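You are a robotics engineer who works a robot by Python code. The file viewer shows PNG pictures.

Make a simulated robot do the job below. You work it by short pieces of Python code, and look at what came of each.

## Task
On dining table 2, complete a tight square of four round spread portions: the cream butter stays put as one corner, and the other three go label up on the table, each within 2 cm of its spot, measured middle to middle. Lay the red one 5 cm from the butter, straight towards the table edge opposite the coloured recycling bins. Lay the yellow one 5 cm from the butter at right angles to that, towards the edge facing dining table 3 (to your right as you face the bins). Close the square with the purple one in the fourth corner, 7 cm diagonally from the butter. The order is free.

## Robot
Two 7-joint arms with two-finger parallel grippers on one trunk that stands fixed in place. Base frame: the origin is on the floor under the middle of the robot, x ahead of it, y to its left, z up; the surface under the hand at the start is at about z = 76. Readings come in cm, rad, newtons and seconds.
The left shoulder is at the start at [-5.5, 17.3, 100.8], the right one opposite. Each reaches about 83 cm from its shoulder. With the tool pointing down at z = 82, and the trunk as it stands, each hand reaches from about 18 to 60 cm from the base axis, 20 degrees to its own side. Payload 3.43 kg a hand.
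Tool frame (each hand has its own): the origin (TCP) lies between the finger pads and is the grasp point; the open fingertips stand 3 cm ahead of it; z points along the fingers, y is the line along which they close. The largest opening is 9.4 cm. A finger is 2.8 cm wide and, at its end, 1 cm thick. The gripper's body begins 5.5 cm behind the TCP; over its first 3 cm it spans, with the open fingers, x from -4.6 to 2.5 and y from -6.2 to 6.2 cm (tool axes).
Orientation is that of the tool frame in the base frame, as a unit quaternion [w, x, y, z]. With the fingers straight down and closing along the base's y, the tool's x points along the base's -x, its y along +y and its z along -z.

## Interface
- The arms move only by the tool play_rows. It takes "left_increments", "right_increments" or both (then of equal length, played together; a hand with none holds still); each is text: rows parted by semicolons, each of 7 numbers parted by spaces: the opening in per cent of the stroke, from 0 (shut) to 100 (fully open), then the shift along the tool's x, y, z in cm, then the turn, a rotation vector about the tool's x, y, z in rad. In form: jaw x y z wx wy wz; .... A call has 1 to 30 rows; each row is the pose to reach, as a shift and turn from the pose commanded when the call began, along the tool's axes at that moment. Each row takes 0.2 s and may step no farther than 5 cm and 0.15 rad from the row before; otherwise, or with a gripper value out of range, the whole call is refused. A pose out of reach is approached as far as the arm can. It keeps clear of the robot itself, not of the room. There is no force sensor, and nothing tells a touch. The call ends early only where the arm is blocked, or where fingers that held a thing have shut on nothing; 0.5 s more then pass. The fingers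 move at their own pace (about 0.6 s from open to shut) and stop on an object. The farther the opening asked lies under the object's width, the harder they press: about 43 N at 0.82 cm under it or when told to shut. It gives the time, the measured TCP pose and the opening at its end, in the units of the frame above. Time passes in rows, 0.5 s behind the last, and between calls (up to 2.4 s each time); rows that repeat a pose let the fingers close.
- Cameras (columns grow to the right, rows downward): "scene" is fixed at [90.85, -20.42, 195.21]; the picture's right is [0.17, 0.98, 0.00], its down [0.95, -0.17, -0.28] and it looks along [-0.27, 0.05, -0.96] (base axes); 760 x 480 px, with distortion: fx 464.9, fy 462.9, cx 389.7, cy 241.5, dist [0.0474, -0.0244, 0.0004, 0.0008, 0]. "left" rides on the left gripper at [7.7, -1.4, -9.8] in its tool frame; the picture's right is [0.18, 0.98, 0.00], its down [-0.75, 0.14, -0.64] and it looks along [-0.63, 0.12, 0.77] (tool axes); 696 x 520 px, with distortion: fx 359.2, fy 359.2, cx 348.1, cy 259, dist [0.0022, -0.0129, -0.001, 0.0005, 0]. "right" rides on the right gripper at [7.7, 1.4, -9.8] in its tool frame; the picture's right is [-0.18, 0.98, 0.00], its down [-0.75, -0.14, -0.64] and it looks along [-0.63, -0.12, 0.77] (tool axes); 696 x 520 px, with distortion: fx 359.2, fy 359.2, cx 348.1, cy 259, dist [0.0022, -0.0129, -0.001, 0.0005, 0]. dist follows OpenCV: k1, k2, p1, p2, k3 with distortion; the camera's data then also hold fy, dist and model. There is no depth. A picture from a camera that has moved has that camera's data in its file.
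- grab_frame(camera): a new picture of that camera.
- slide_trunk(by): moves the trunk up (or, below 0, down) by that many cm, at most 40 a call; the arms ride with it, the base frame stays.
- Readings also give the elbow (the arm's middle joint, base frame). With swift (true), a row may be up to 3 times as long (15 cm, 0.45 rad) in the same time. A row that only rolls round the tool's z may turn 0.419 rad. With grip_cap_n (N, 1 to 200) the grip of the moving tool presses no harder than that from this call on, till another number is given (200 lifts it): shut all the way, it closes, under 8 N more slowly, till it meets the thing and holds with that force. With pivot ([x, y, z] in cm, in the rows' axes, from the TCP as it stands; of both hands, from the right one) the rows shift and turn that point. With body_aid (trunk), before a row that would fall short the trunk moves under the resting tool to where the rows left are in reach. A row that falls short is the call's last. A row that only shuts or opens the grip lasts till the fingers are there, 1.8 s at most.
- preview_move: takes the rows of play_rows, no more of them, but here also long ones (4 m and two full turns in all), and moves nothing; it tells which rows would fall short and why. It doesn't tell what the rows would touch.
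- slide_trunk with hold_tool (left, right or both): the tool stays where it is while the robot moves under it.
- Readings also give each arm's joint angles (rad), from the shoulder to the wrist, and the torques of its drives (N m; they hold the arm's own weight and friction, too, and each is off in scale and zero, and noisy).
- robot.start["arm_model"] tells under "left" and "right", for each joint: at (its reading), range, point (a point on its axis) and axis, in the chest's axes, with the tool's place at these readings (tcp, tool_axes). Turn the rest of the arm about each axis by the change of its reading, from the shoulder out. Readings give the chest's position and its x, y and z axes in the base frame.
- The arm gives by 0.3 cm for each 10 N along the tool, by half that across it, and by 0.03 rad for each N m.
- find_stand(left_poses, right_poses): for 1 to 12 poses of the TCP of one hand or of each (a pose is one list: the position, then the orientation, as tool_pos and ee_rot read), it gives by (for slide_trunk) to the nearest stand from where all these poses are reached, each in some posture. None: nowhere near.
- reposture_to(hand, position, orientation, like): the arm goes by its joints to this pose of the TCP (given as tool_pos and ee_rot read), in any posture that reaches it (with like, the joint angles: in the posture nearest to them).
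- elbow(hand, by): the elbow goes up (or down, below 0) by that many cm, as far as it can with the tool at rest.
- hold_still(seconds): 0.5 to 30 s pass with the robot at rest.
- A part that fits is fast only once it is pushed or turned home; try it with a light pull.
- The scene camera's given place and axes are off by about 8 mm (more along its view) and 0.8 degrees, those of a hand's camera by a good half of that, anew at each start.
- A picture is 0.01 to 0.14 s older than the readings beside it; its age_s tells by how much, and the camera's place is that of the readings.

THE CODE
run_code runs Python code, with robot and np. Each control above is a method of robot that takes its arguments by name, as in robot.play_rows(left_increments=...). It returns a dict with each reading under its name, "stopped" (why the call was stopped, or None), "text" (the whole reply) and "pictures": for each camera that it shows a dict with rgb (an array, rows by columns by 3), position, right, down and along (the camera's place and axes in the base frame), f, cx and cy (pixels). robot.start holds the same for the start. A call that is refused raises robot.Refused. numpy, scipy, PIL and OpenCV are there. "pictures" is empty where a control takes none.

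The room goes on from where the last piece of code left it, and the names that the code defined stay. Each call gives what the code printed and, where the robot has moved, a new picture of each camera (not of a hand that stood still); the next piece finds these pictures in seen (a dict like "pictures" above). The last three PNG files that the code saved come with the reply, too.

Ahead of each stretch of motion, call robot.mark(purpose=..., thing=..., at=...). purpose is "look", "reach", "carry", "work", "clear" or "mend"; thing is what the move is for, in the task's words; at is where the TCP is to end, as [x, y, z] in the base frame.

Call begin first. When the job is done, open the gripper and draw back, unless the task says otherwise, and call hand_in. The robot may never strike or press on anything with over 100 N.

Request:
begin()

```text
The code runs in /workdir/runs/start0.
clock: 0.0
left_tool_pos: [36.32, -0.89, 101.26]
left_ee_rot: [0.0, 0.0, 1.0, 0.0]
left_finger_gap: 9.4
left_joint angles: [-0.607, 0.475, -0.012, 1.499, -0.379, 1.271, 0.702]
left_joint torques: [-2.56, -9.03, 0.63, -8.54, -0.03, -0.18, 0.2]
left_elbow: [12.74, 17.09, 127.36]
right_tool_pos: [26.53, -33.82, 104.99]
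right_ee_rot: [0.0, 0.001, 1.0, 0.0]
right_finger_gap: 9.41
right_joint angles: [0.178, -0.143, -0.014, 1.822, -0.33, 1.267, -0.147]
right_joint torques: [-1.92, -7.81, 1.96, -6.08, 0.1, 0.14, -0.1]
right_elbow: [-2.63, -28.36, 130.9]
trunk travel left (down, up): [-28.5, 5.1]
chest position: [-8.45, -0.01, 101.33]
chest axes: [[0.9903, -0.0004, -0.1388], [0.0004, 1.0, 0.0], [0.1388, -0.0001, 0.9903]]
at 0 s; pictures: scene, right, left
```

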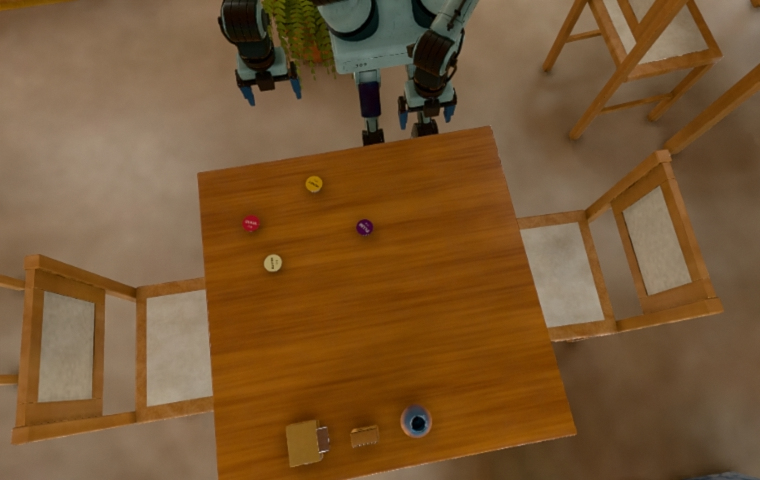

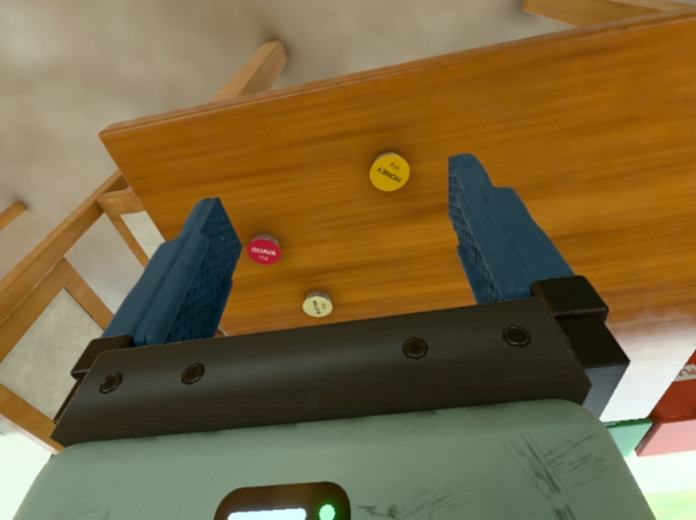

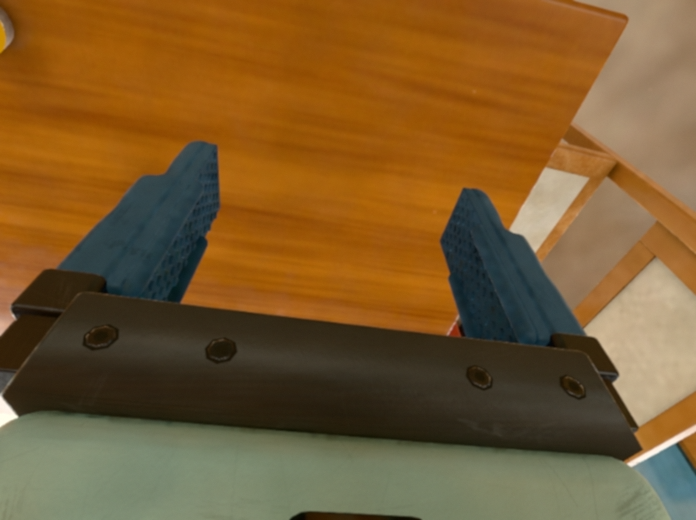

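```python
import numpy as np, cv2
from PIL import Image
S=robot.start
print(S.keys())
P=S['pictures']
for k,v in P.items():
    print(k,{a:(b if a!='rgb' else b.shape) for a,b in v.items()})
    Image.fromarray(v['rgb']).resize((v['rgb'].shape[1]*2,v['rgb'].shape[0]*2),Image.LANCZOS).save(f'{k}0.png')
print(S['arm_model'])
```

```text
dict_keys(['stopped', 'text', 'clock', 'left_tool_pos', 'left_ee_rot', 'left_finger_gap', 'left_joint angles', 'left_joint torques', 'left_elbow', 'right_tool_pos', 'right_ee_rot', 'right_finger_gap', 'right_joint angles', 'right_joint torques', 'right_elbow', 'trunk travel left (down, up)', 'chest position', 'chest axes', 'pictures', 'arm_model'])
scene {'position': array([ 90.85, -20.42, 195.21]), 'right': array([0.1737, 0.9848, 0.    ]), 'down': array([ 0.9462, -0.1669, -0.2773]), 'along': array([-0.273 ,  0.0482, -0.9608]), 'f': 464.9, 'cx': 389.7, 'cy': 241.5, 'fy': 462.9, 'dist': array([ 0.0474, -0.0244,  0.0004,  0.0008,  0.    ]), 'model': 'radial', 'age_s': 0.076, 'rgb': (480, 760, 3)}
right {'position': array([ 18.89, -32.38, 114.77]), 'right': array([1.866e-01, 9.824e-01, 2.000e-04]), 'down': array([ 0.7532, -0.1432,  0.642 ]), 'along': array([ 0.6308, -0.1196, -0.7666]), 'f': 359.2, 'cx': 348.1, 'cy': 259.0, 'fy': 359.2, 'dist': array([ 0.0022, -0.0129, -0.001 ,  0.0005,  0.    ]), 'model': 'radial', 'age_s': 0.04, 'rgb': (520, 696, 3)}
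left {'position': array([ 28.67,  -2.35, 110.98]), 'right': array([-0.1841,  0.9829,  0.0022]), 'down': array([0.7539, 0.1398, 0.6419]), 'along': array([ 0.6306,  0.1199, -0.7668]), 'f': 359.2, 'cx': 348.1, 'cy': 259.0, 'fy': 359.2, 'dist': array([ 0.0022, -0.0129, -0.001 ,  0.0005,  0.    ]), 'model': 'radial', 'age_s': 0.054, 'rgb': (520, 696, 3)}
{'left': {'at': [-0.60685, 0.47473, -0.01257, 1.49854, -0.37909, 1.27095, 0.70232], 'range': [[-2.25147, 2.25147], [-1.46608, 2.05949], [-2.56563, 2.56563], [0.03491, 2.56563], [-2.86234, 2.86234], [-2.00713, 2.00713], [-3.00197, 3.00197]], 'point': [[3.0, 11.92, -14.85], [3.0, 17.34, 0.0], [6.63, 17.93, 8.95], [17.72, 17.07, 28.9], [26.13, 11.56, 30.42], [41.57, -0.93, 26.54], [42.54, -0.93, 19.61]], 'axis': [[0.0, 0.3429, 0.9394], [0.5702, 0.7717, -0.2817], [-0.3755, -0.0601, -0.9249], [0.561, 0.7796, -0.2784], [-0.763, 0.6174, 0.1915], [0.64, 0.7631, 0.0897], [-0.1387, -0.0001, 0.9904]], 'slides': [False, False, False, False, False, False, False], 'tcp': [44.41, -0.93, 6.24], 'tool_axes': [[-0.9904, 0.0004, -0.1387], [0.0004, 1.0, 0.0002], [0.1387, 0.0001, -0.9904]]}, 'right': {'at': [0.17715, -0.14329, -0.01379, 1.82177, -0.32952, 1.26641, -0.14678], 'range': [[-2.25147, 2.25147], [-1.46608, 2.05949], [-2.56563, 2.56563], [0.03491, 2.56563], [-2.86234, 2.86234], [-2.00713, 2.00713], [-3.00197, 3.00197]], 'point': [[3.0, -11.92, -14.85], [3.0, -17.34, 0.0], [1.64, -20.4, 9.08], [1.92, -28.32, 30.5], [11.59, -30.94, 32.21], [31.34, -33.78, 28.86], [32.32, -33.78, 21.93]], 'axis': [[0.0, 0.3429, -0.9394], [0.1763, 0.9247, 0.3375], [-0.1405, -0.3157, 0.9384], [0.1897, 0.9216, 0.3385], [0.9762, -0.1401, -0.1656], [0.1454, 0.9892, 0.0205], [0.139, 0.0001, -0.9903]], 'slides': [False, False, False, False, False, False, False], 'tcp':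 [34.19, -33.78, 8.56], 'tool_axes': [[-0.9903, 0.0005, -0.139], [0.0005, 1.0, 0.0002], [0.139, 0.0001, -0.9903]]}}
at 0 s; pictures: scene0.png, right0.png, left0.png
```

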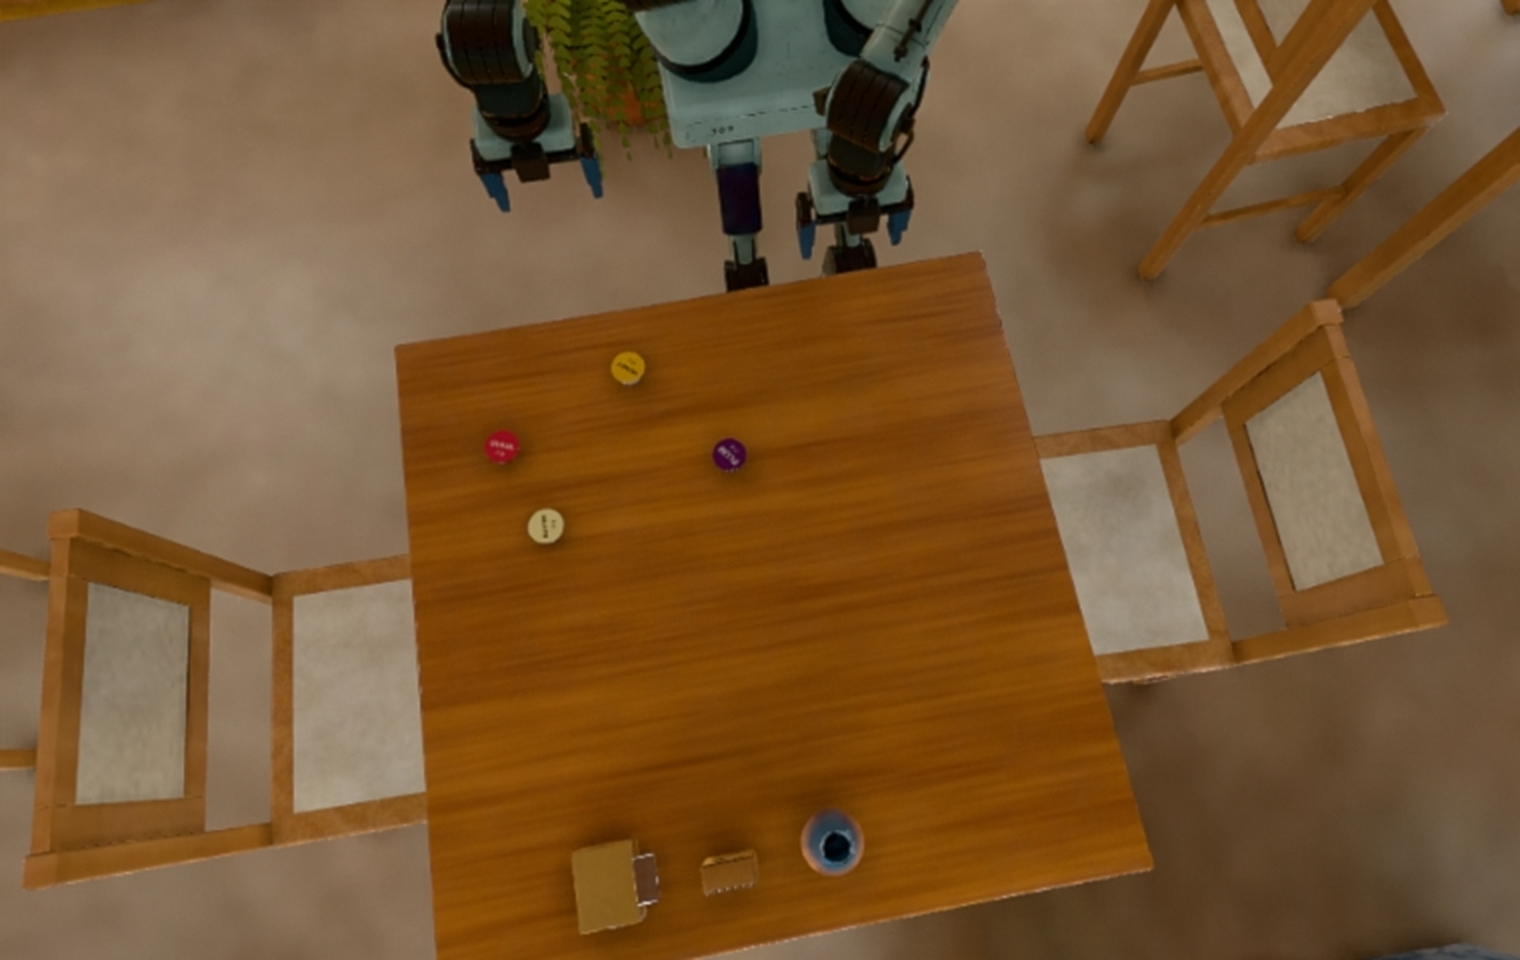

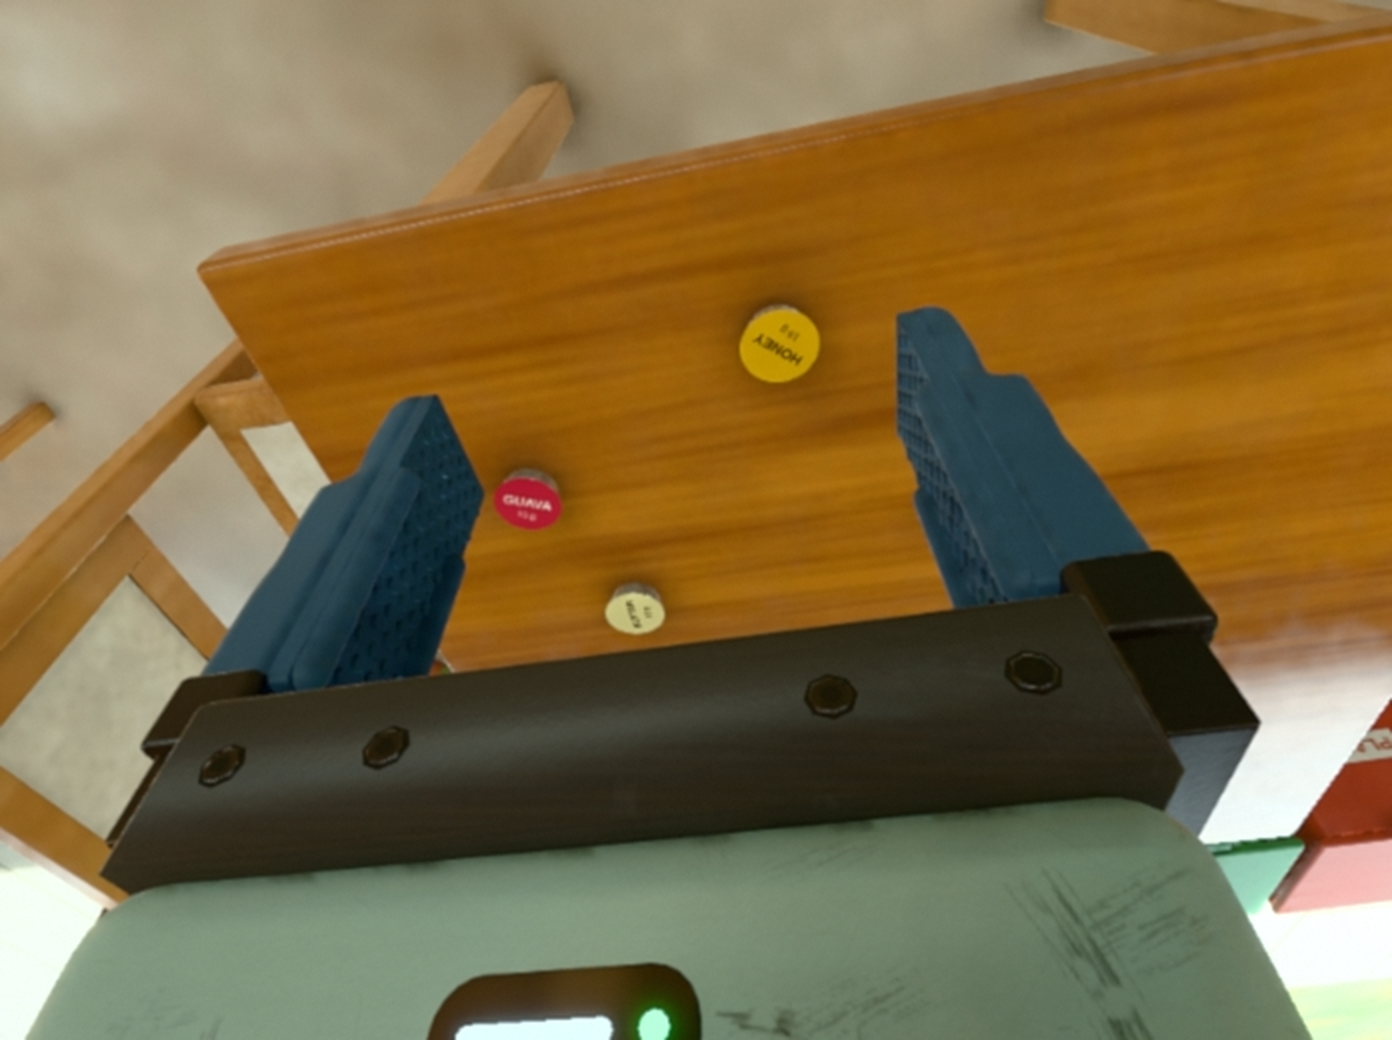

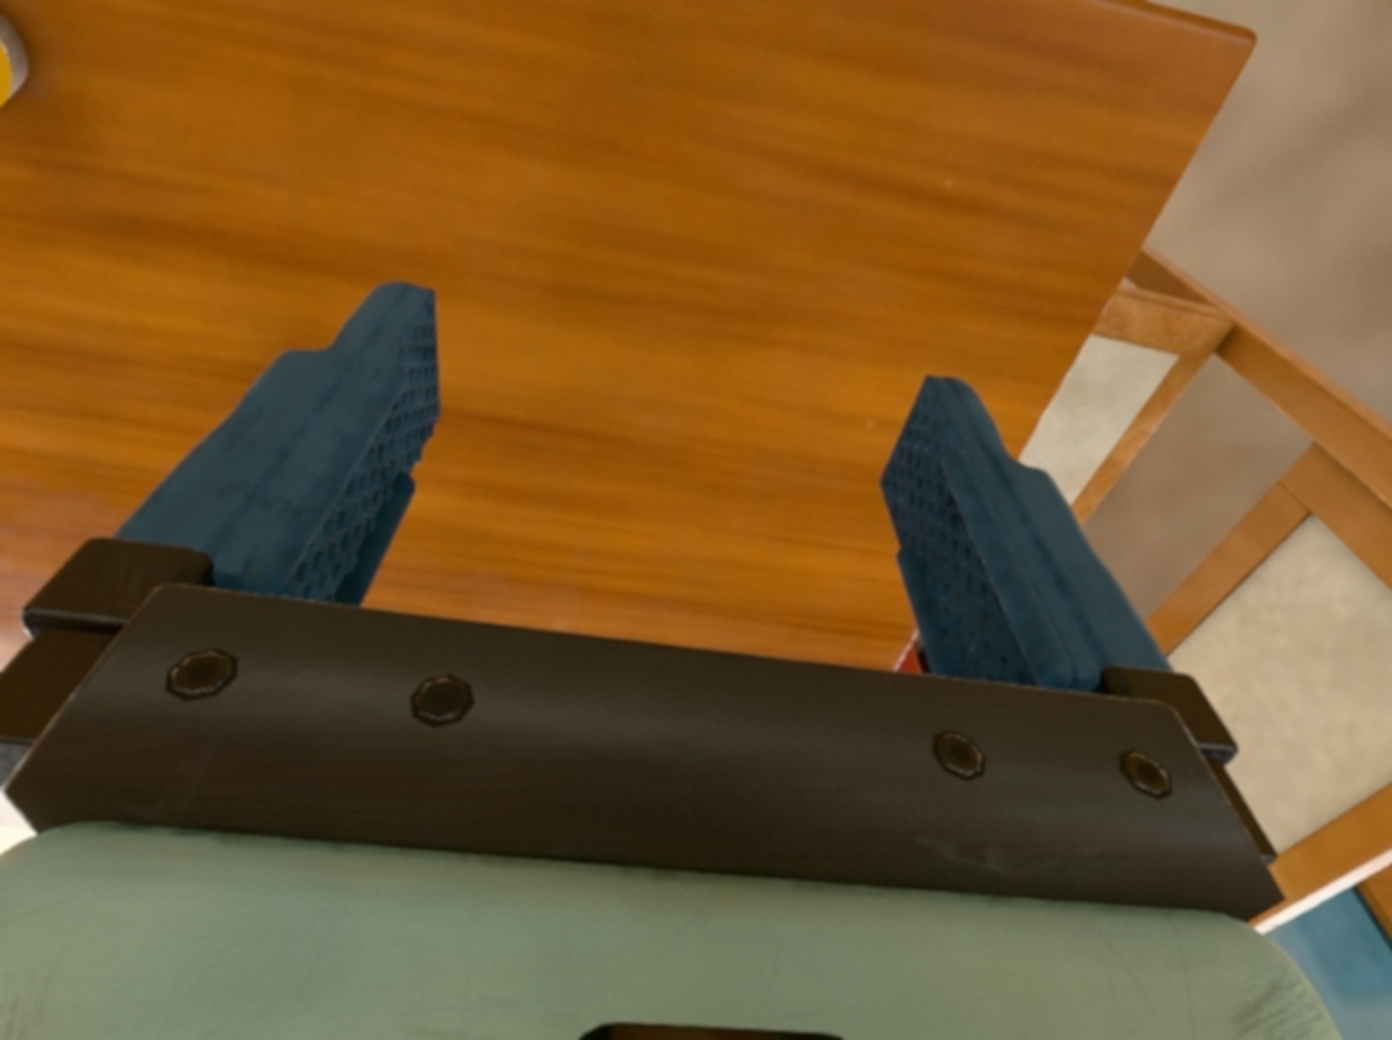

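```python
def ray(c,u,v):
    K=np.array([[c['f'],0,c['cx']],[0,c.get('fy',c['f']),c['cy']],[0,0,1]])
    x,y=cv2.undistortPoints(np.array([[[u,v]]],float),K,np.array(c['dist'],float))[0,0]
    d=x*np.array(c['right'])+y*np.array(c['down'])+np.array(c['along'])
    return np.array(c['position'],float),d/np.linalg.norm(d)
def onz(c,u,v,z):
    o,d=ray(c,u,v); return o+d*(z-o[2])/d[2]
def proj(c,p):
    p=np.atleast_2d(p).astype(float)
    R=np.array([c['right'],c['down'],c['along']]); q=(p-c['position'])@R.T
    K=np.array([[c['f'],0,c['cx']],[0,c.get('fy',c['f']),c['cy']],[0,0,1]])
    return cv2.projectPoints(q,np.zeros(3),np.zeros(3),K,np.array(c['dist'],float))[0][:,0]
def tri(rs):
    A=np.zeros((3,3));b=np.zeros(3)
    for o,d in rs:
        M=np.eye(3)-np.outer(d,d);A+=M;b+=M@o
    p=np.linalg.solve(A,b)
    return p,[np.linalg.norm(np.cross(p-o,d)) for o,d in rs]
np.set_printoptions(precision=2,suppress=True)
sc,rc,lc=P['scene'],P['right'],P['left']
px={'y':((313.7,184),(389.7,172)),'r':((250.7,223),(264,251)),'b':((272.7,262.7),(317.3,306))}
for k,(a,b) in px.items():
    print(k,tri([ray(sc,*a),ray(rc,*b)]),onz(sc,*a,77.5),onz(rc,*b,77.5))
print('p',onz(sc,364.5,227,77.5))
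for a in [(197.5,173),(490.5,126),(576,434),(218,479)]: print(onz(sc,*a,76))
print(tri([ray(sc,197.5,173),ray(rc,99,134)]))
print(tri([ray(sc,490.5,126),ray(lc,627,19)]))
for a in [(680,400),(630,435),(670,440),(685,372)]: print('bin',ray(rc,*a),onz(rc,*a,40),onz(rc,*a,60))
for a in [(455,331),(670,480)]: print('binL',ray(lc,*a),onz(lc,*a,40),onz(lc,*a,60))
print(onz(sc,720,478,0),onz(sc,720,478,60))
def crop(c,u,v,r,s,name):
    im=Image.fromarray(c['rgb']).crop((u-r,v-r,u+r,v+r)).resize((2*r*s,2*r*s),Image.BICUBIC); im.save(name); return im
crop(sc,305,225,80,6,'a.png');crop(rc,325,240,100,5,'b.png');crop(rc,626,420,70,6,'c.png')
```

```text
y (array([ 37.77, -31.64,  77.88]), [np.float64(0.415726275008019), np.float64(0.4157262750080045)]) [ 37.65 -32.09  77.5 ] [ 37.9  -31.22  77.5 ]
r (array([ 46.09, -49.45,  77.56]), [np.float64(0.5216362435745838), np.float64(0.5216362435745902)]) [ 45.93 -49.99  77.5 ] [ 46.11 -48.92  77.5 ]
b (array([ 57.86, -44.97,  77.54]), [np.float64(0.42614028673739873), np.float64(0.42614028673740334)]) [ 57.79 -45.41  77.5 ] [ 57.84 -44.54  77.5 ]
p [ 52.27 -20.41  77.5 ]
[ 28.22 -63.38  76.  ]
[27.97 19.95 76.  ]
[111.22  20.49  76.  ]
[106.23 -63.19  76.  ]
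(array([ 28.23, -63.09,  75.28]), [np.float64(0.5821410846840251), np.float64(0.582141084684019)])
(array([28.21, 19.94, 76.92]), [np.float64(0.3351743188705257), np.float64(0.3351743188705473)])
bin (array([ 18.89, -32.38, 114.77]), array([ 0.78,  0.52, -0.36])) [180.61  76.07  40.  ] [137.35  47.06  60.  ]
bin (array([ 18.89, -32.38, 114.77]), array([ 0.84,  0.43, -0.33])) [210.67  65.32  40.  ] [159.37  39.18  60.  ]
bin (array([ 18.89, -32.38, 114.77]), array([ 0.82,  0.48, -0.3 ])) [221.26  86.87  40.  ] [167.13  54.97  60.  ]
bin (array([ 18.89, -32.38, 114.77]), array([ 0.74,  0.54, -0.4 ])) [158.36  69.5   40.  ] [121.06  42.25  60.  ]
binL (array([ 28.67,  -2.35, 110.98]), array([ 0.68,  0.41, -0.6 ])) [109.63  46.69  40.  ] [86.82 32.87 60.  ]
binL (array([ 28.67,  -2.35, 110.98]), array([ 0.63,  0.74, -0.24])) [212.   213.77  40.  ] [160.35 152.87  60.  ]
[147.64  94.7    0.  ] [130.18  59.32  60.  ]
at 0 s; pictures: a.png, b.png, c.png
```

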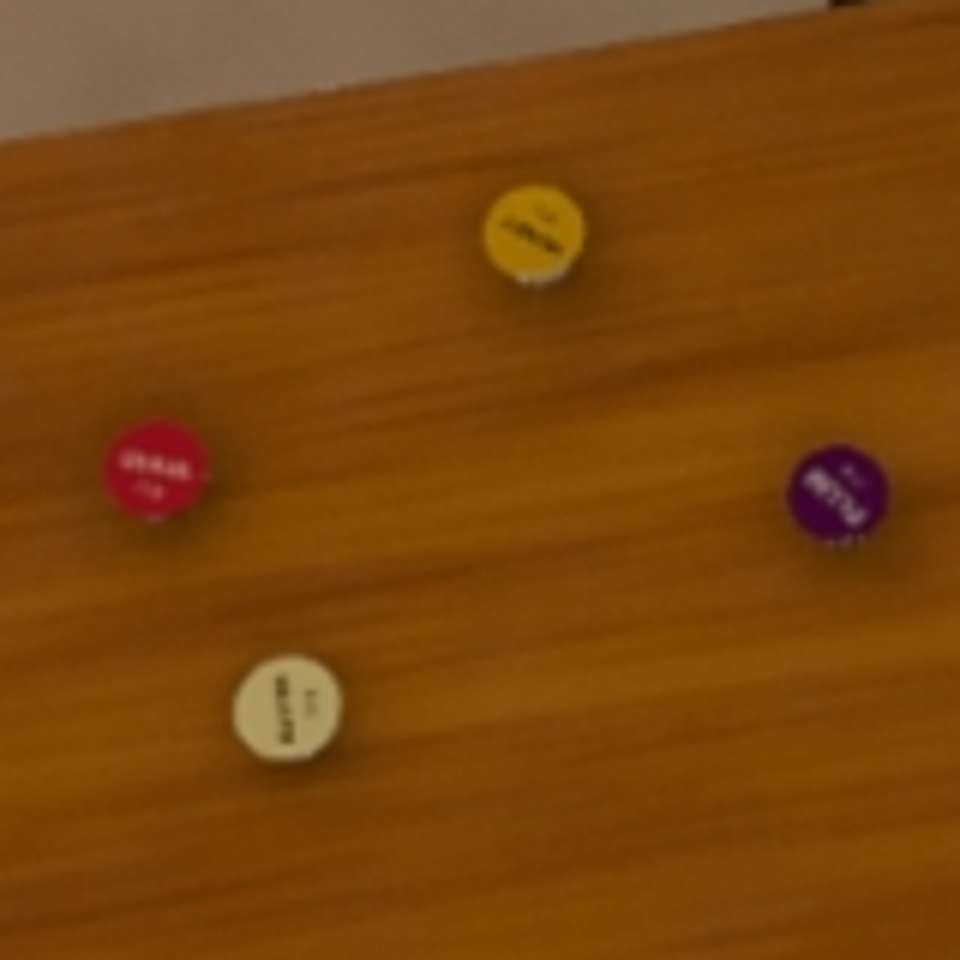

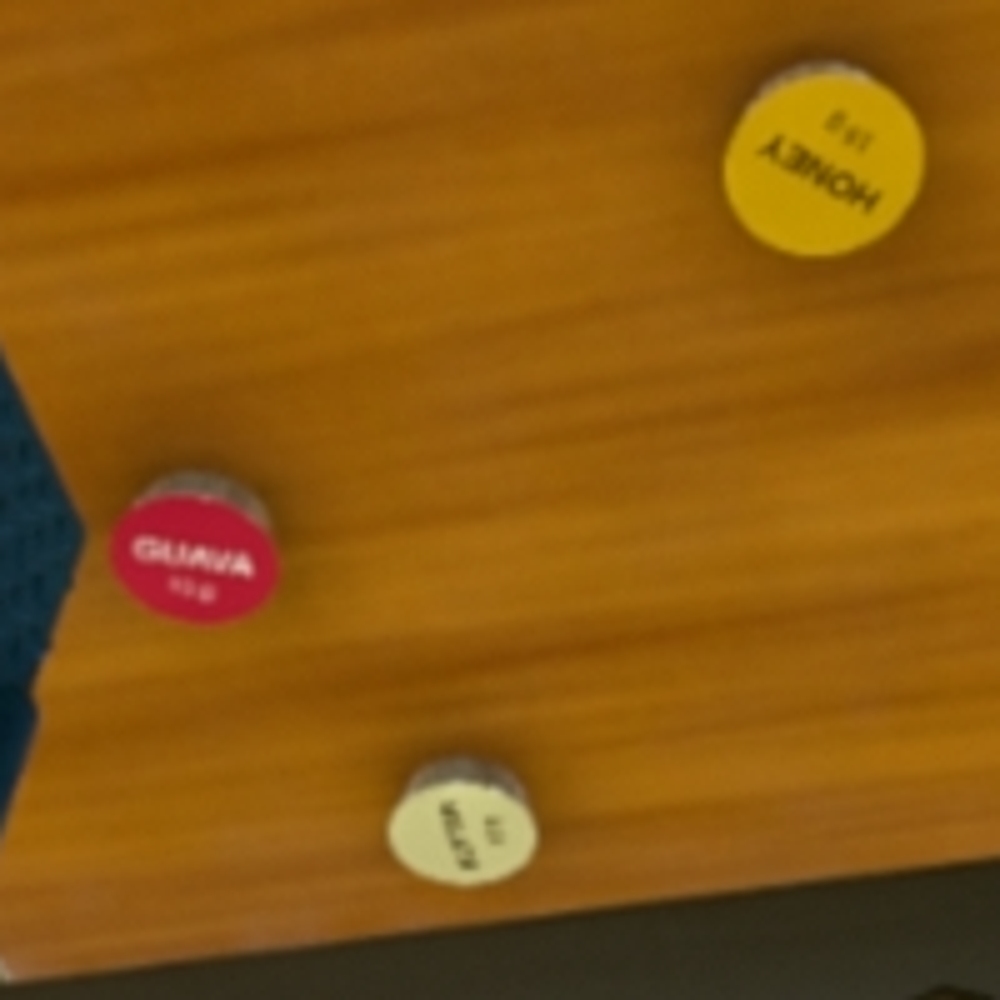

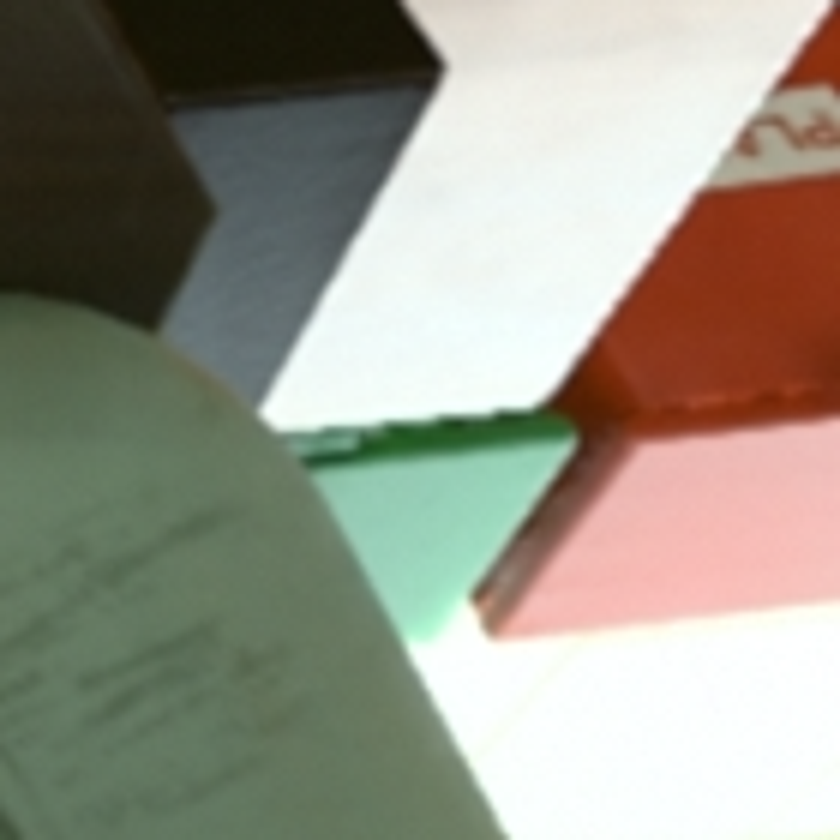

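```python
from scipy.spatial.transform import Rotation as Rot
from scipy.optimize import least_squares
def lidpts(c,u,v,r,thr=None):
    im=cv2.GaussianBlur(c['rgb'].astype(np.float32),(0,0),0.6)
    from scipy.ndimage import map_coordinates as mc
    def samp(x,y): return np.stack([mc(im[...,k],[y,x],order=1,mode='nearest') for k in range(3)],-1)
    an=np.linspace(0,2*np.pi,72,endpoint=False)
    col=np.median(np.concatenate([samp(u+f*r*np.cos(an),v+f*r*np.sin(an)) for f in (.4,.55,.7)]),0)
    pts=[]
    for a in an:
        t=np.arange(1.6*r,0.3*r,-0.1); s=samp(u+t*np.cos(a),v+t*np.sin(a))
        d=np.linalg.norm(s-col,axis=1)
        i=np.where(d<(thr or 18))[0]
        if not len(i) or i[0]<35: continue
        i=i[0]; out=d[i-35:i-22].mean()
        j=i
        while j>0 and d[j]<out/2: j-=1
        pts.append((u+t[j]*np.cos(a),v+t[j]*np.sin(a)))
    return np.array(pts)
def circ(c,pts,z):
    q=np.array([onz(c,*p,z)[:2] for p in pts])
    f=lambda x:np.linalg.norm(q-x[:2],axis=1)-x[2]
    r=least_squares(f,[*q.mean(0),2.2],loss='soft_l1',f_scale=0.04)
    return r.x,np.median(abs(f(r.x))),len(q)
for k,(a,b) in px.items():
    print(k,circ(sc,lidpts(sc,*a,8.5),77.5),circ(rc,lidpts(rc,*b,{'y':19,'r':15,'b':13}[k]),77.5))
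print('p',circ(sc,lidpts(sc,364.5,227,8.5),77.5))
for h in (60,70,75):
    print(h,[onz(rc,*a,h) for a in [(607,428),(652,422),(628,456),(662,423),(695,419),(638,456),(695,450)]])
def Rtool(yaw,tilt=0,tdir=0):
    R0=np.diag([-1.,1,-1])
    R=Rot.from_euler('z',yaw,degrees=True).as_matrix()@R0
    a=np.radians(tdir); ax=np.array([np.sin(a),-np.cos(a),0])
    return Rot.from_rotvec(ax*np.radians(tilt)).as_matrix()@R
def quat(R):
    q=Rot.from_matrix(R).as_quat(); return [q[3],q[0],q[1],q[2]]
print(Rtool(0,20,0)[:,2])
for name,p in dict(y0=(37.8,-31.4),r0=(46.1,-49.1),p0=(52.3,-20),r1=(52.8,-44.7),y1=(57.8,-49.9),p1=(52.6,-49.9)).items():
    for tilt in (0,10,20,30):
        try:
            r=robot.find_stand(right_poses=[[*p,79.3,*quat(Rtool(-45,tilt,-45))]])
            print(name,tilt,r['text'])
        except Exception as e: print(e)
```

```text
y (array([ 37.35, -32.12,   2.27]), np.float64(0.0250026806785153), 72) (array([ 38.05, -31.28,   2.22]), np.float64(0.01999757929527446), 72)
r (array([ 45.84, -50.05,   2.19]), np.float64(0.021893550594973332), 72) (array([ 46.24, -49.03,   2.19]), np.float64(0.01418182887413133), 72)
b (array([ 57.74, -45.47,   2.32]), np.float64(0.015829091700533926), 72) (array([ 57.92, -44.6 ,   2.28]), np.float64(0.020250165774770013), 72)
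p (array([ 52.24, -20.49,   2.21]), np.float64(0.026779699902361065), 72)
60 [array([151.98,  29.77,  60.  ]), array([150.76,  43.46,  60.  ]), array([178.38,  44.12,  60.  ]), array([152.32,  47.1 ,  60.  ]), array([151.98,  57.26,  60.  ]), array([179.32,  47.98,  60.  ]), array([179.12,  68.25,  60.  ])]
70 [array([127.68,  18.42,  70.  ]), array([126.69,  29.62,  70.  ]), array([149.26,  30.15,  70.  ]), array([127.96,  32.59,  70.  ]), array([127.68,  40.89,  70.  ]), array([150.03,  33.31,  70.  ]), array([149.86,  49.88,  70.  ])]
75 [array([115.53,  12.75,  75.  ]), array([114.65,  22.69,  75.  ]), array([134.7 ,  23.17,  75.  ]), array([115.78,  25.33,  75.  ]), array([115.53,  32.71,  75.  ]), array([135.38,  25.97,  75.  ]), array([135.24,  40.69,  75.  ])]
[ 0.34  0.   -0.94]
y0 0 by: 0.0
y0 10 by: 0.0
y0 20 by: 0.0
y0 30 by: 0.0
r0 0 by: None
r0 10 by: 0.0
r0 20 by: 0.0
r0 30 by: 0.0
p0 0 by: 0.0
p0 10 by: 0.0
p0 20 by: 0.0
p0 30 by: 0.0
r1 0 by: None
r1 10 by: None
r1 20 by: 0.0
r1 30 by: 0.0
y1 0 by: None
y1 10 by: None
y1 20 by: None
y1 30 by: None
p1 0 by: None
p1 10 by: None
p1 20 by: None
p1 30 by: 0.0
at 0 s; pictures: scene
```

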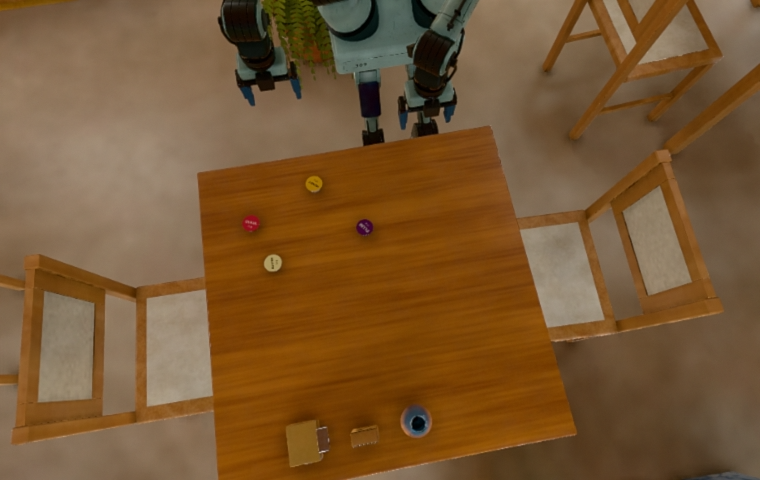

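```python
def qR(q): return Rot.from_quat([q[1],q[2],q[3],q[0]]).as_matrix()
def tool_on_y(c,pos,q,u,v,y):
    R=qR(q);o,d=ray(c,u,v);o=R.T@(o-np.array(pos));d=R.T@d
    return o+d*(y-o[1])/d[1]
for a in [(464,189),(441,241),(450,273),(448,277),(468,335),(490,270),(520,338)]:
    print('L+',a,tool_on_y(lc,S['left_tool_pos'],S['left_ee_rot'],*a,4.7))
for a in [(218,198),(242,246),(231,278),(232,283),(215,336),(163,343)]:
    print('R-',a,tool_on_y(rc,S['right_tool_pos'],S['right_ee_rot'],*a,-4.7))
for a in [(448,158),(449,216),(459,244),(457,249),(476,302)]:
    print('R+',a,tool_on_y(rc,S['right_tool_pos'],S['right_ee_rot'],*a,4.7))
crop(rc,190,270,90,5,'a.png');crop(rc,510,230,90,5,'b.png');crop(sc,265,60,60,8,'c.png')
def tcp_for(xy,yaw,tilt,zt=76,clr=0.3,fwd=0):
    R=Rtool(yaw,tilt,yaw); f=np.array([np.cos(np.radians(yaw)),np.sin(np.radians(yaw)),0])
    corner=np.array([*xy,zt+clr])+fwd*f
    return corner-R@np.array([1.4,0,3]),R
for name,p,yaws in [('y1',(57.9,-49.8),(-30,-45,-55,-65)),('p1',(52.8,-49.8),(-10,-28)),('r1',(52.8,-44.6),(-25,-45))]:
    for yaw in yaws:
        out=[]
        for tilt in range(10,48,3):
            t,R=tcp_for(p,yaw,tilt,fwd=-0.3)
            out.append((tilt,robot.find_stand(right_poses=[[*t,*quat(R)]])['by']))
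        print(name,yaw,out)
```

```text
L+ (464, 189) [1.26 4.7  3.68]
L+ (441, 241) [-1.5   4.7   3.68]
L+ (450, 273) [-1.62  4.7   1.58]
L+ (448, 277) [-1.85  4.7   1.58]
L+ (468, 335) [-1.75  4.7  -1.59]
L+ (490, 270) [ 0.66  4.7  -0.75]
L+ (520, 338) [ 0.62  4.7  -3.53]
R- (218, 198) [ 1.71 -4.7   2.13]
R- (242, 246) [-0.69 -4.7   2.21]
R- (231, 278) [-0.74 -4.7   0.27]
R- (232, 283) [-0.9  -4.7   0.17]
R- (215, 336) [-1.   -4.7  -2.28]
R- (163, 343) [ 1.02 -4.7  -4.05]
R+ (448, 158) [-0.29  4.7   6.17]
R+ (449, 216) [-3.49  4.7   6.05]
R+ (459, 244) [-3.63  4.7   3.84]
R+ (457, 249) [-4.25  4.7   4.23]
R+ (476, 302) [-4.38  4.7   0.75]
y1 -30 [(10, None), (13, None), (16, None), (19, None), (22, None), (25, None), (28, None), (31, None), (34, 0.0), (37, 0.0), (40, 0.0), (43, 0.0), (46, 0.0)]
y1 -45 [(10, None), (13, None), (16, None), (19, None), (22, None), (25, None), (28, None), (31, None), (34, None), (37, 0.0), (40, 0.0), (43, 0.0), (46, 0.0)]
y1 -55 [(10, None), (13, None), (16, None), (19, None), (22, None), (25, None), (28, None), (31, None), (34, None), (37, None), (40, 0.0), (43, 0.0), (46, 0.0)]
y1 -65 [(10, None), (13, None), (16, None), (19, None), (22, None), (25, None), (28, None), (31, None), (34, None), (37, None), (40, None), (43, None), (46, None)]
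p1 -10 [(10, None), (13, None), (16, None), (19, None), (22, None), (25, 0.0), (28, 0.0), (31, 0.0), (34, 0.0), (37, 0.0), (40, 0.0), (43, 0.0), (46, 0.0)]
p1 -28 [(10, None), (13, None), (16, None), (19, None), (22, 0.0), (25, 0.0), (28, 0.0), (31, 0.0), (34, 0.0), (37, 0.0), (40, 0.0), (43, 0.0), (46, 0.0)]
r1 -25 [(10, None), (13, None), (16, 0.0), (19, 0.0), (22, 0.0), (25, 0.0), (28, 0.0), (31, 0.0), (34, 0.0), (37, 0.0), (40, 0.0), (43, 0.0), (46, 0.0)]
r1 -45 [(10, None), (13, None), (16, None), (19, 0.0), (22, 0.0), (25, 0.0), (28, 0.0), (31, 0.0), (34, 0.0), (37, 0.0), (40, 0.0), (43, 0.0), (46, 0.0)]
at 0 s; pictures: scene, a.png, b.png, c.png
```

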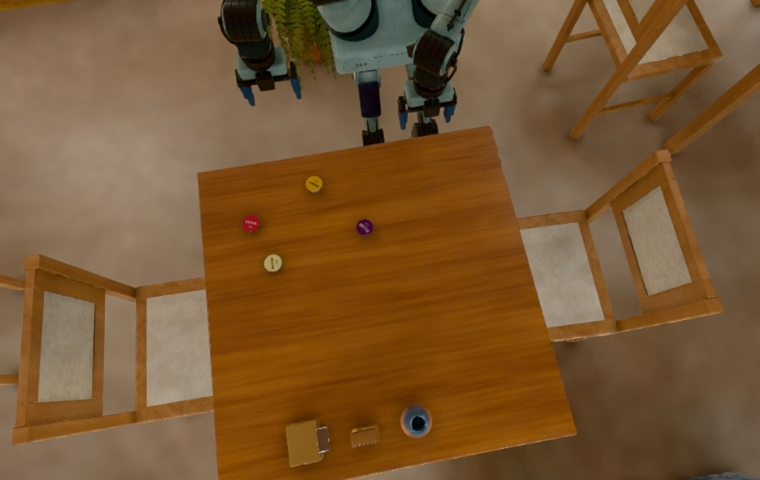

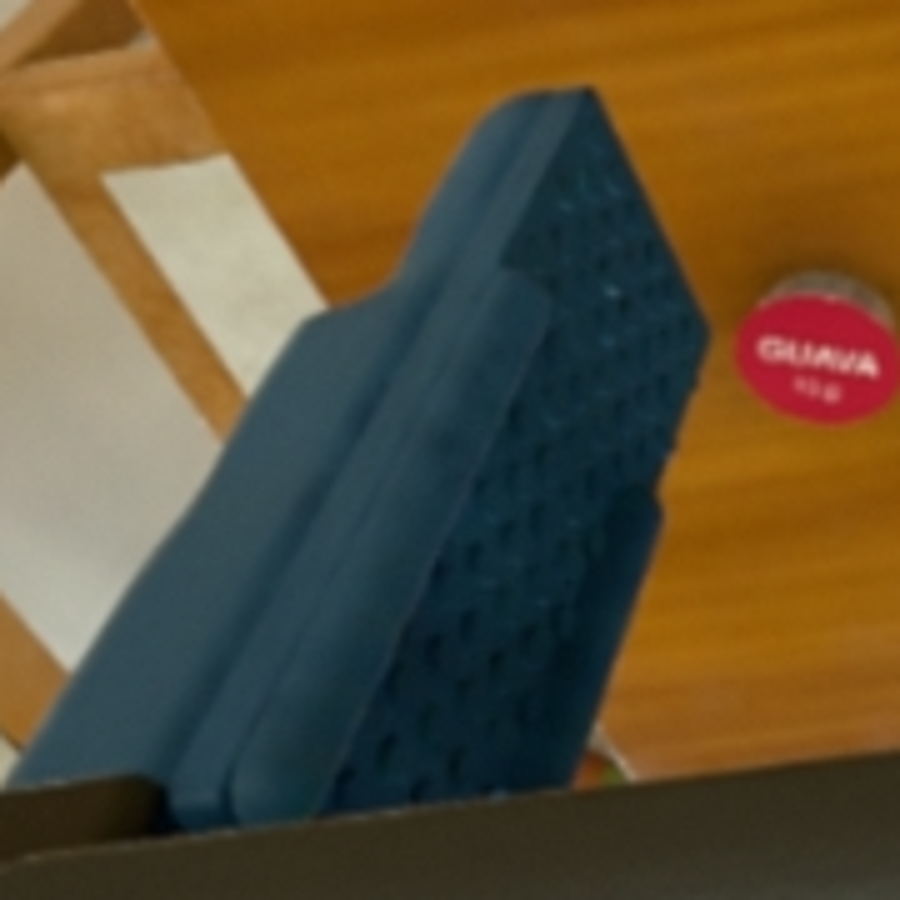

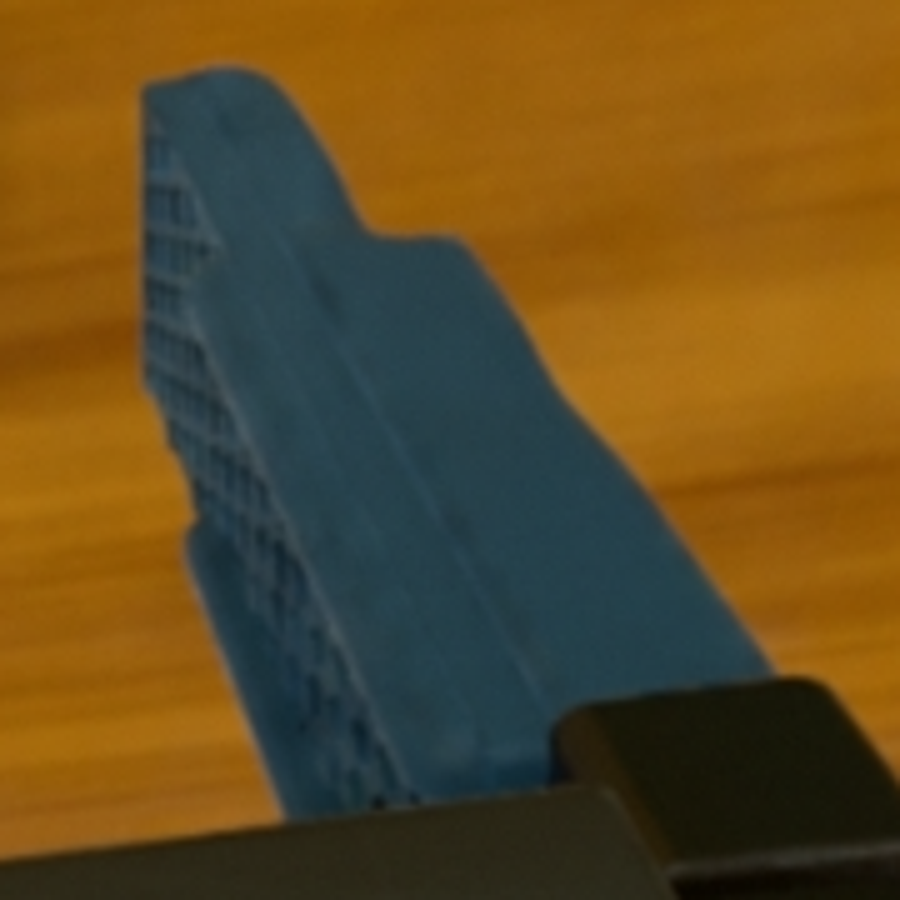

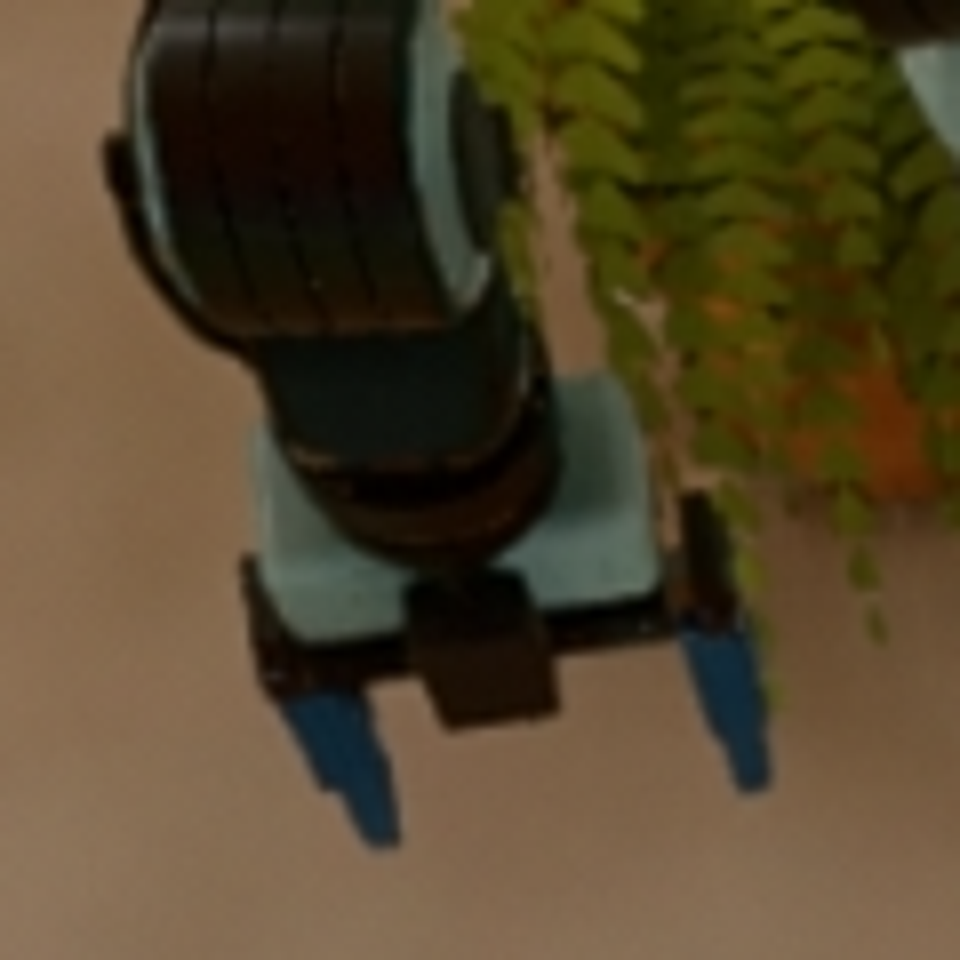

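```python
from scipy.spatial.transform import Slerp
cmd={'p':np.array(S['right_tool_pos'],float),'R':qR(S['right_ee_rot']),'j':100.}
def rows_text(poses):
    out=[]
    for j,p,R in poses:
        d=cmd['R'].T@(p-cmd['p']); w=Rot.from_matrix(cmd['R'].T@R).as_rotvec()
        out.append(' '.join([f'{j:.1f}']+[f'{x:.3f}' for x in d]+[f'{x:.4f}' for x in w]))
    return '; '.join(out)
def bez(ctrl,t):
    c=[np.array(x,float) for x in ctrl]
    while len(c)>1: c=[(1-t)*a+t*b for a,b in zip(c,c[1:])]
    return c[0]
def path(ctrl,R1,j1,n,rot=(0,1),jaw=(0,1),start=None):
    j0,p0,R0=start or (cmd['j'],cmd['p'],cmd['R'])
    ts=np.linspace(0,1,400); pts=np.array([bez([p0]+list(ctrl),t) for t in ts])
    L=np.r_[0,np.cumsum(np.linalg.norm(np.diff(pts,axis=0),axis=1))]
    sl=Slerp([0,1],Rot.from_matrix([R0,R1])); out=[]
    for i in range(1,n+1):
        s=0.5-0.5*np.cos(np.pi*i/n)
        p=np.array([np.interp(s*L[-1],L,pts[:,k]) for k in range(3)])
        a=np.clip((s-rot[0])/(rot[1]-rot[0]),0,1); b=np.clip((s-jaw[0])/(jaw[1]-jaw[0]),0,1)
        out.append((j0+(j1-j0)*b,p,sl(a).as_matrix()))
    return out
def steps(poses):
    pr=[(cmd['j'],cmd['p'],cmd['R'])]+poses
    return max(np.linalg.norm(a[1]-b[1]) for a,b in zip(pr,pr[1:])),max(Rot.from_matrix(a[2].T@b[2]).magnitude() for a,b in zip(pr,pr[1:]))
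last=S
def play(poses,**kw):
    global last
    r=robot.play_rows(right_increments=rows_text(poses),**kw); last=r
    cmd['j'],cmd['p'],cmd['R']=poses[-1]
    print('stopped',r['stopped'],'| cmd',cmd['p'],'meas',r['right_tool_pos'],'roterr',np.degrees(Rot.from_matrix(qR(r['right_ee_rot'])@cmd['R'].T).as_rotvec()),'gap',r['right_finger_gap'])
    print(r['right_joint angles'],r['right_joint torques'],r['chest position'])
    return r
AM=S['arm_model']['right']
def fk(q,st=S):
    R=np.eye(3);t=np.zeros(3);pts=[]
    for i in range(7):
        pt=np.array(AM['point'][i]);pts.append(R@pt+t)
        Ri=Rot.from_rotvec(np.array(AM['axis'][i])*(q[i]-AM['at'][i])).as_matrix()
        t=t+R@(pt-Ri@pt);R=R@Ri
    C=np.array(st['chest axes']).T;c=np.array(st['chest position'])
    return C@(R@AM['tcp']+t)+c, C@R@np.array(AM['tool_axes']).T,[C@x+c for x in pts]
def ik(p,R,q0):
    rg=np.array(AM['range'])
    def f(q):
        a,b,_=fk(q);return np.r_[a-p,30*Rot.from_matrix(b@R.T).as_rotvec(),0.05*(q-q0)]
    r=least_squares(f,q0,bounds=(rg[:,0],rg[:,1]));return r.x,np.linalg.norm(r.fun[:6])
print(fk(AM['at'])[:2])
gy,Ry=tcp_for((38.0,-31.6),-42,42)
py,Rpy=tcp_for((57.9,-50.1),-49,42)
pre=gy+np.array([-1.5,1.35,6.0])
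q=np.array(AM['at'])
for p,R in [(pre,Ry),(gy,Ry),(py+[0,0,4],Rpy),(py,Rpy)]:
    q,e=ik(p,R,q);print(p,q,e,fk(q)[2][3],fk(q)[2][5])
ps=path([pre+np.array([-3,1,7]),pre],Ry,75,12)
print(steps(ps))
print(robot.preview_move(right_increments=rows_text(ps+[(75,gy,Ry),(75,gy+[0,0,5],Ry),(75,py+[0,0,4],Rpy),(75,py,Rpy)]))['text'])
```

```text
(array([ 26.58, -33.8 , 105.06]), array([[-1.,  0.,  0.],
       [ 0.,  1.,  0.],
       [-0.,  0., -1.]]))
[ 35.78 -29.6   85.47] [ 0.39  0.35  0.39  2.32 -2.05  0.89  2.38] 0.0008241945877067485 [ 11.46 -31.25 124.82] [ 25.59 -20.43 100.71]
[ 37.28 -30.95  79.47] [ 0.44  0.54  0.34  2.24 -2.23  0.93  2.48] 5.863410856730949e-05 [ 15.57 -32.99 120.  ] [ 27.09 -21.78  94.71]
[ 57.27 -49.37  83.47] [ 0.61  0.95  0.62  0.98 -1.64  0.81  1.3 ] 0.0007017061425449818 [ 19.87 -36.33 107.89] [ 48.26 -39.02  98.7 ]
[ 57.27 -49.37  79.47] [ 0.6   1.03  0.59  0.96 -1.69  0.77  1.35] 2.110509278560373e-05 [ 20.48 -36.22 105.58] [ 48.27 -39.03  94.7 ]
(np.float64(2.873534021657962), 0.13244130146283295)
every row is in reach
at 0 s; pictures: scene
```

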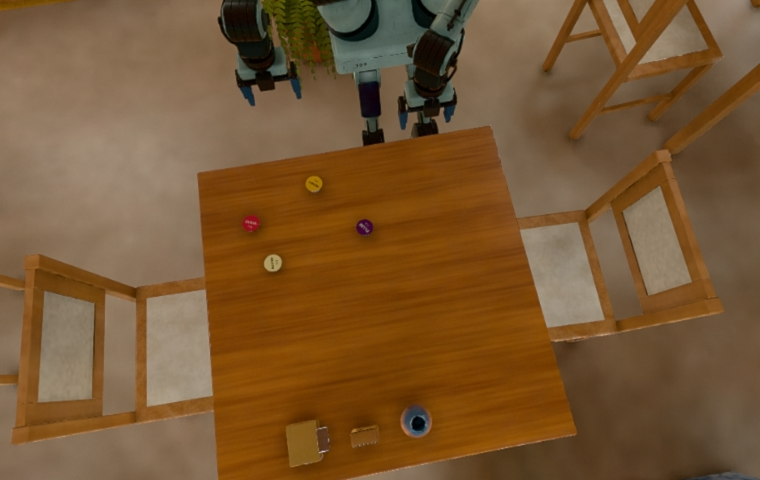

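```python
for yaw in (-42,-30,-20,-10,0):
    gy,Ry=tcp_for((38.0,-31.6),yaw,42)
    f=np.array([np.cos(np.radians(yaw)),np.sin(np.radians(yaw)),0])
    pre=gy-2*f+[0,0,6]
    ps=path([pre+np.array([-3,1,7]),pre],Ry,75,12)
    ps+=path([gy],Ry,75,4,start=ps[-1])
    ps+=path([gy+[0,0,7],py+[0,0,7],py],Rpy,75,14,start=ps[-1])
    q=np.array(AM['at']);Q=[q]
    for j,p,R in ps:
        q,e=ik(p,R,q);Q.append(q)
    Q=np.array(Q);print(yaw,abs(np.diff(Q,axis=0)).sum(0),abs(np.diff(Q,axis=0)).max(),Q[16],Q[:,5].min())
```

```text
-42 [0.35 1.3  0.38 1.88 2.78 1.34 3.94] 0.47670538297982445 [ 0.25  0.52  0.13  2.24 -2.24  0.85  2.56] 0.5500186368138497
-30 [0.39 1.3  0.45 1.99 3.29 1.57 3.88] 0.5802588391485115 [ 0.38  0.48  0.18  2.29 -2.5   0.77  2.53] 0.4173409256761728
-20 [0.6  1.29 0.59 2.03 3.74 1.8  3.83] 0.6981889821626042 [ 0.51  0.46  0.24  2.31 -2.71  0.68  2.51] 0.28467355004852496
-10 [0.95 1.32 0.89 2.01 3.96 1.95 3.72] 1.001217855484915 [ 0.78  0.47  0.46  2.3  -2.86  0.59  2.37] 0.156724910203362
0 [0.63 1.45 0.99 1.94 1.04 2.62 0.81] 0.216895999486247 [ 0.29  0.42 -0.18  2.27 -0.39 -0.5  -0.14] -0.5012218113309284
at 0 s; pictures: none, as the robot has not moved
```

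```python
gy,Ry=tcp_for((38.0,-31.6),0,42)
pre=gy+np.array([-2,0,6.])
ps=path([pre+np.array([-3,0,7]),pre],Ry,75,10)
print(steps(ps))
pv=robot.preview_move(right_increments=rows_text(ps+[(75,gy,Ry)]+path([gy+[0,0,7],py+[0,0,7],py],Rpy,75,14,start=(75,gy,Ry))))['text'];print(pv)
if pv.startswith('every'):
    robot.mark(purpose='reach',thing='yellow spread portion',at=gy.tolist())
    r=play(ps)
```

```text
(np.float64(3.3112235151304685), 0.11326104643306407)
every row is in reach
stopped None | cmd [ 35.03 -31.6   85.47] meas [35.13, -31.56, 85.51] roterr [0.02 0.06 0.25] gap 7.09
[0.677, 0.199, 0.274, 2.354, -0.222, -0.323, -0.356] [-3.13, -10.77, 1.83, -3.71, 0.1, -0.73, -0.09] [-8.44, -0.02, 101.35]
at 3 s; pictures: scene, right
```

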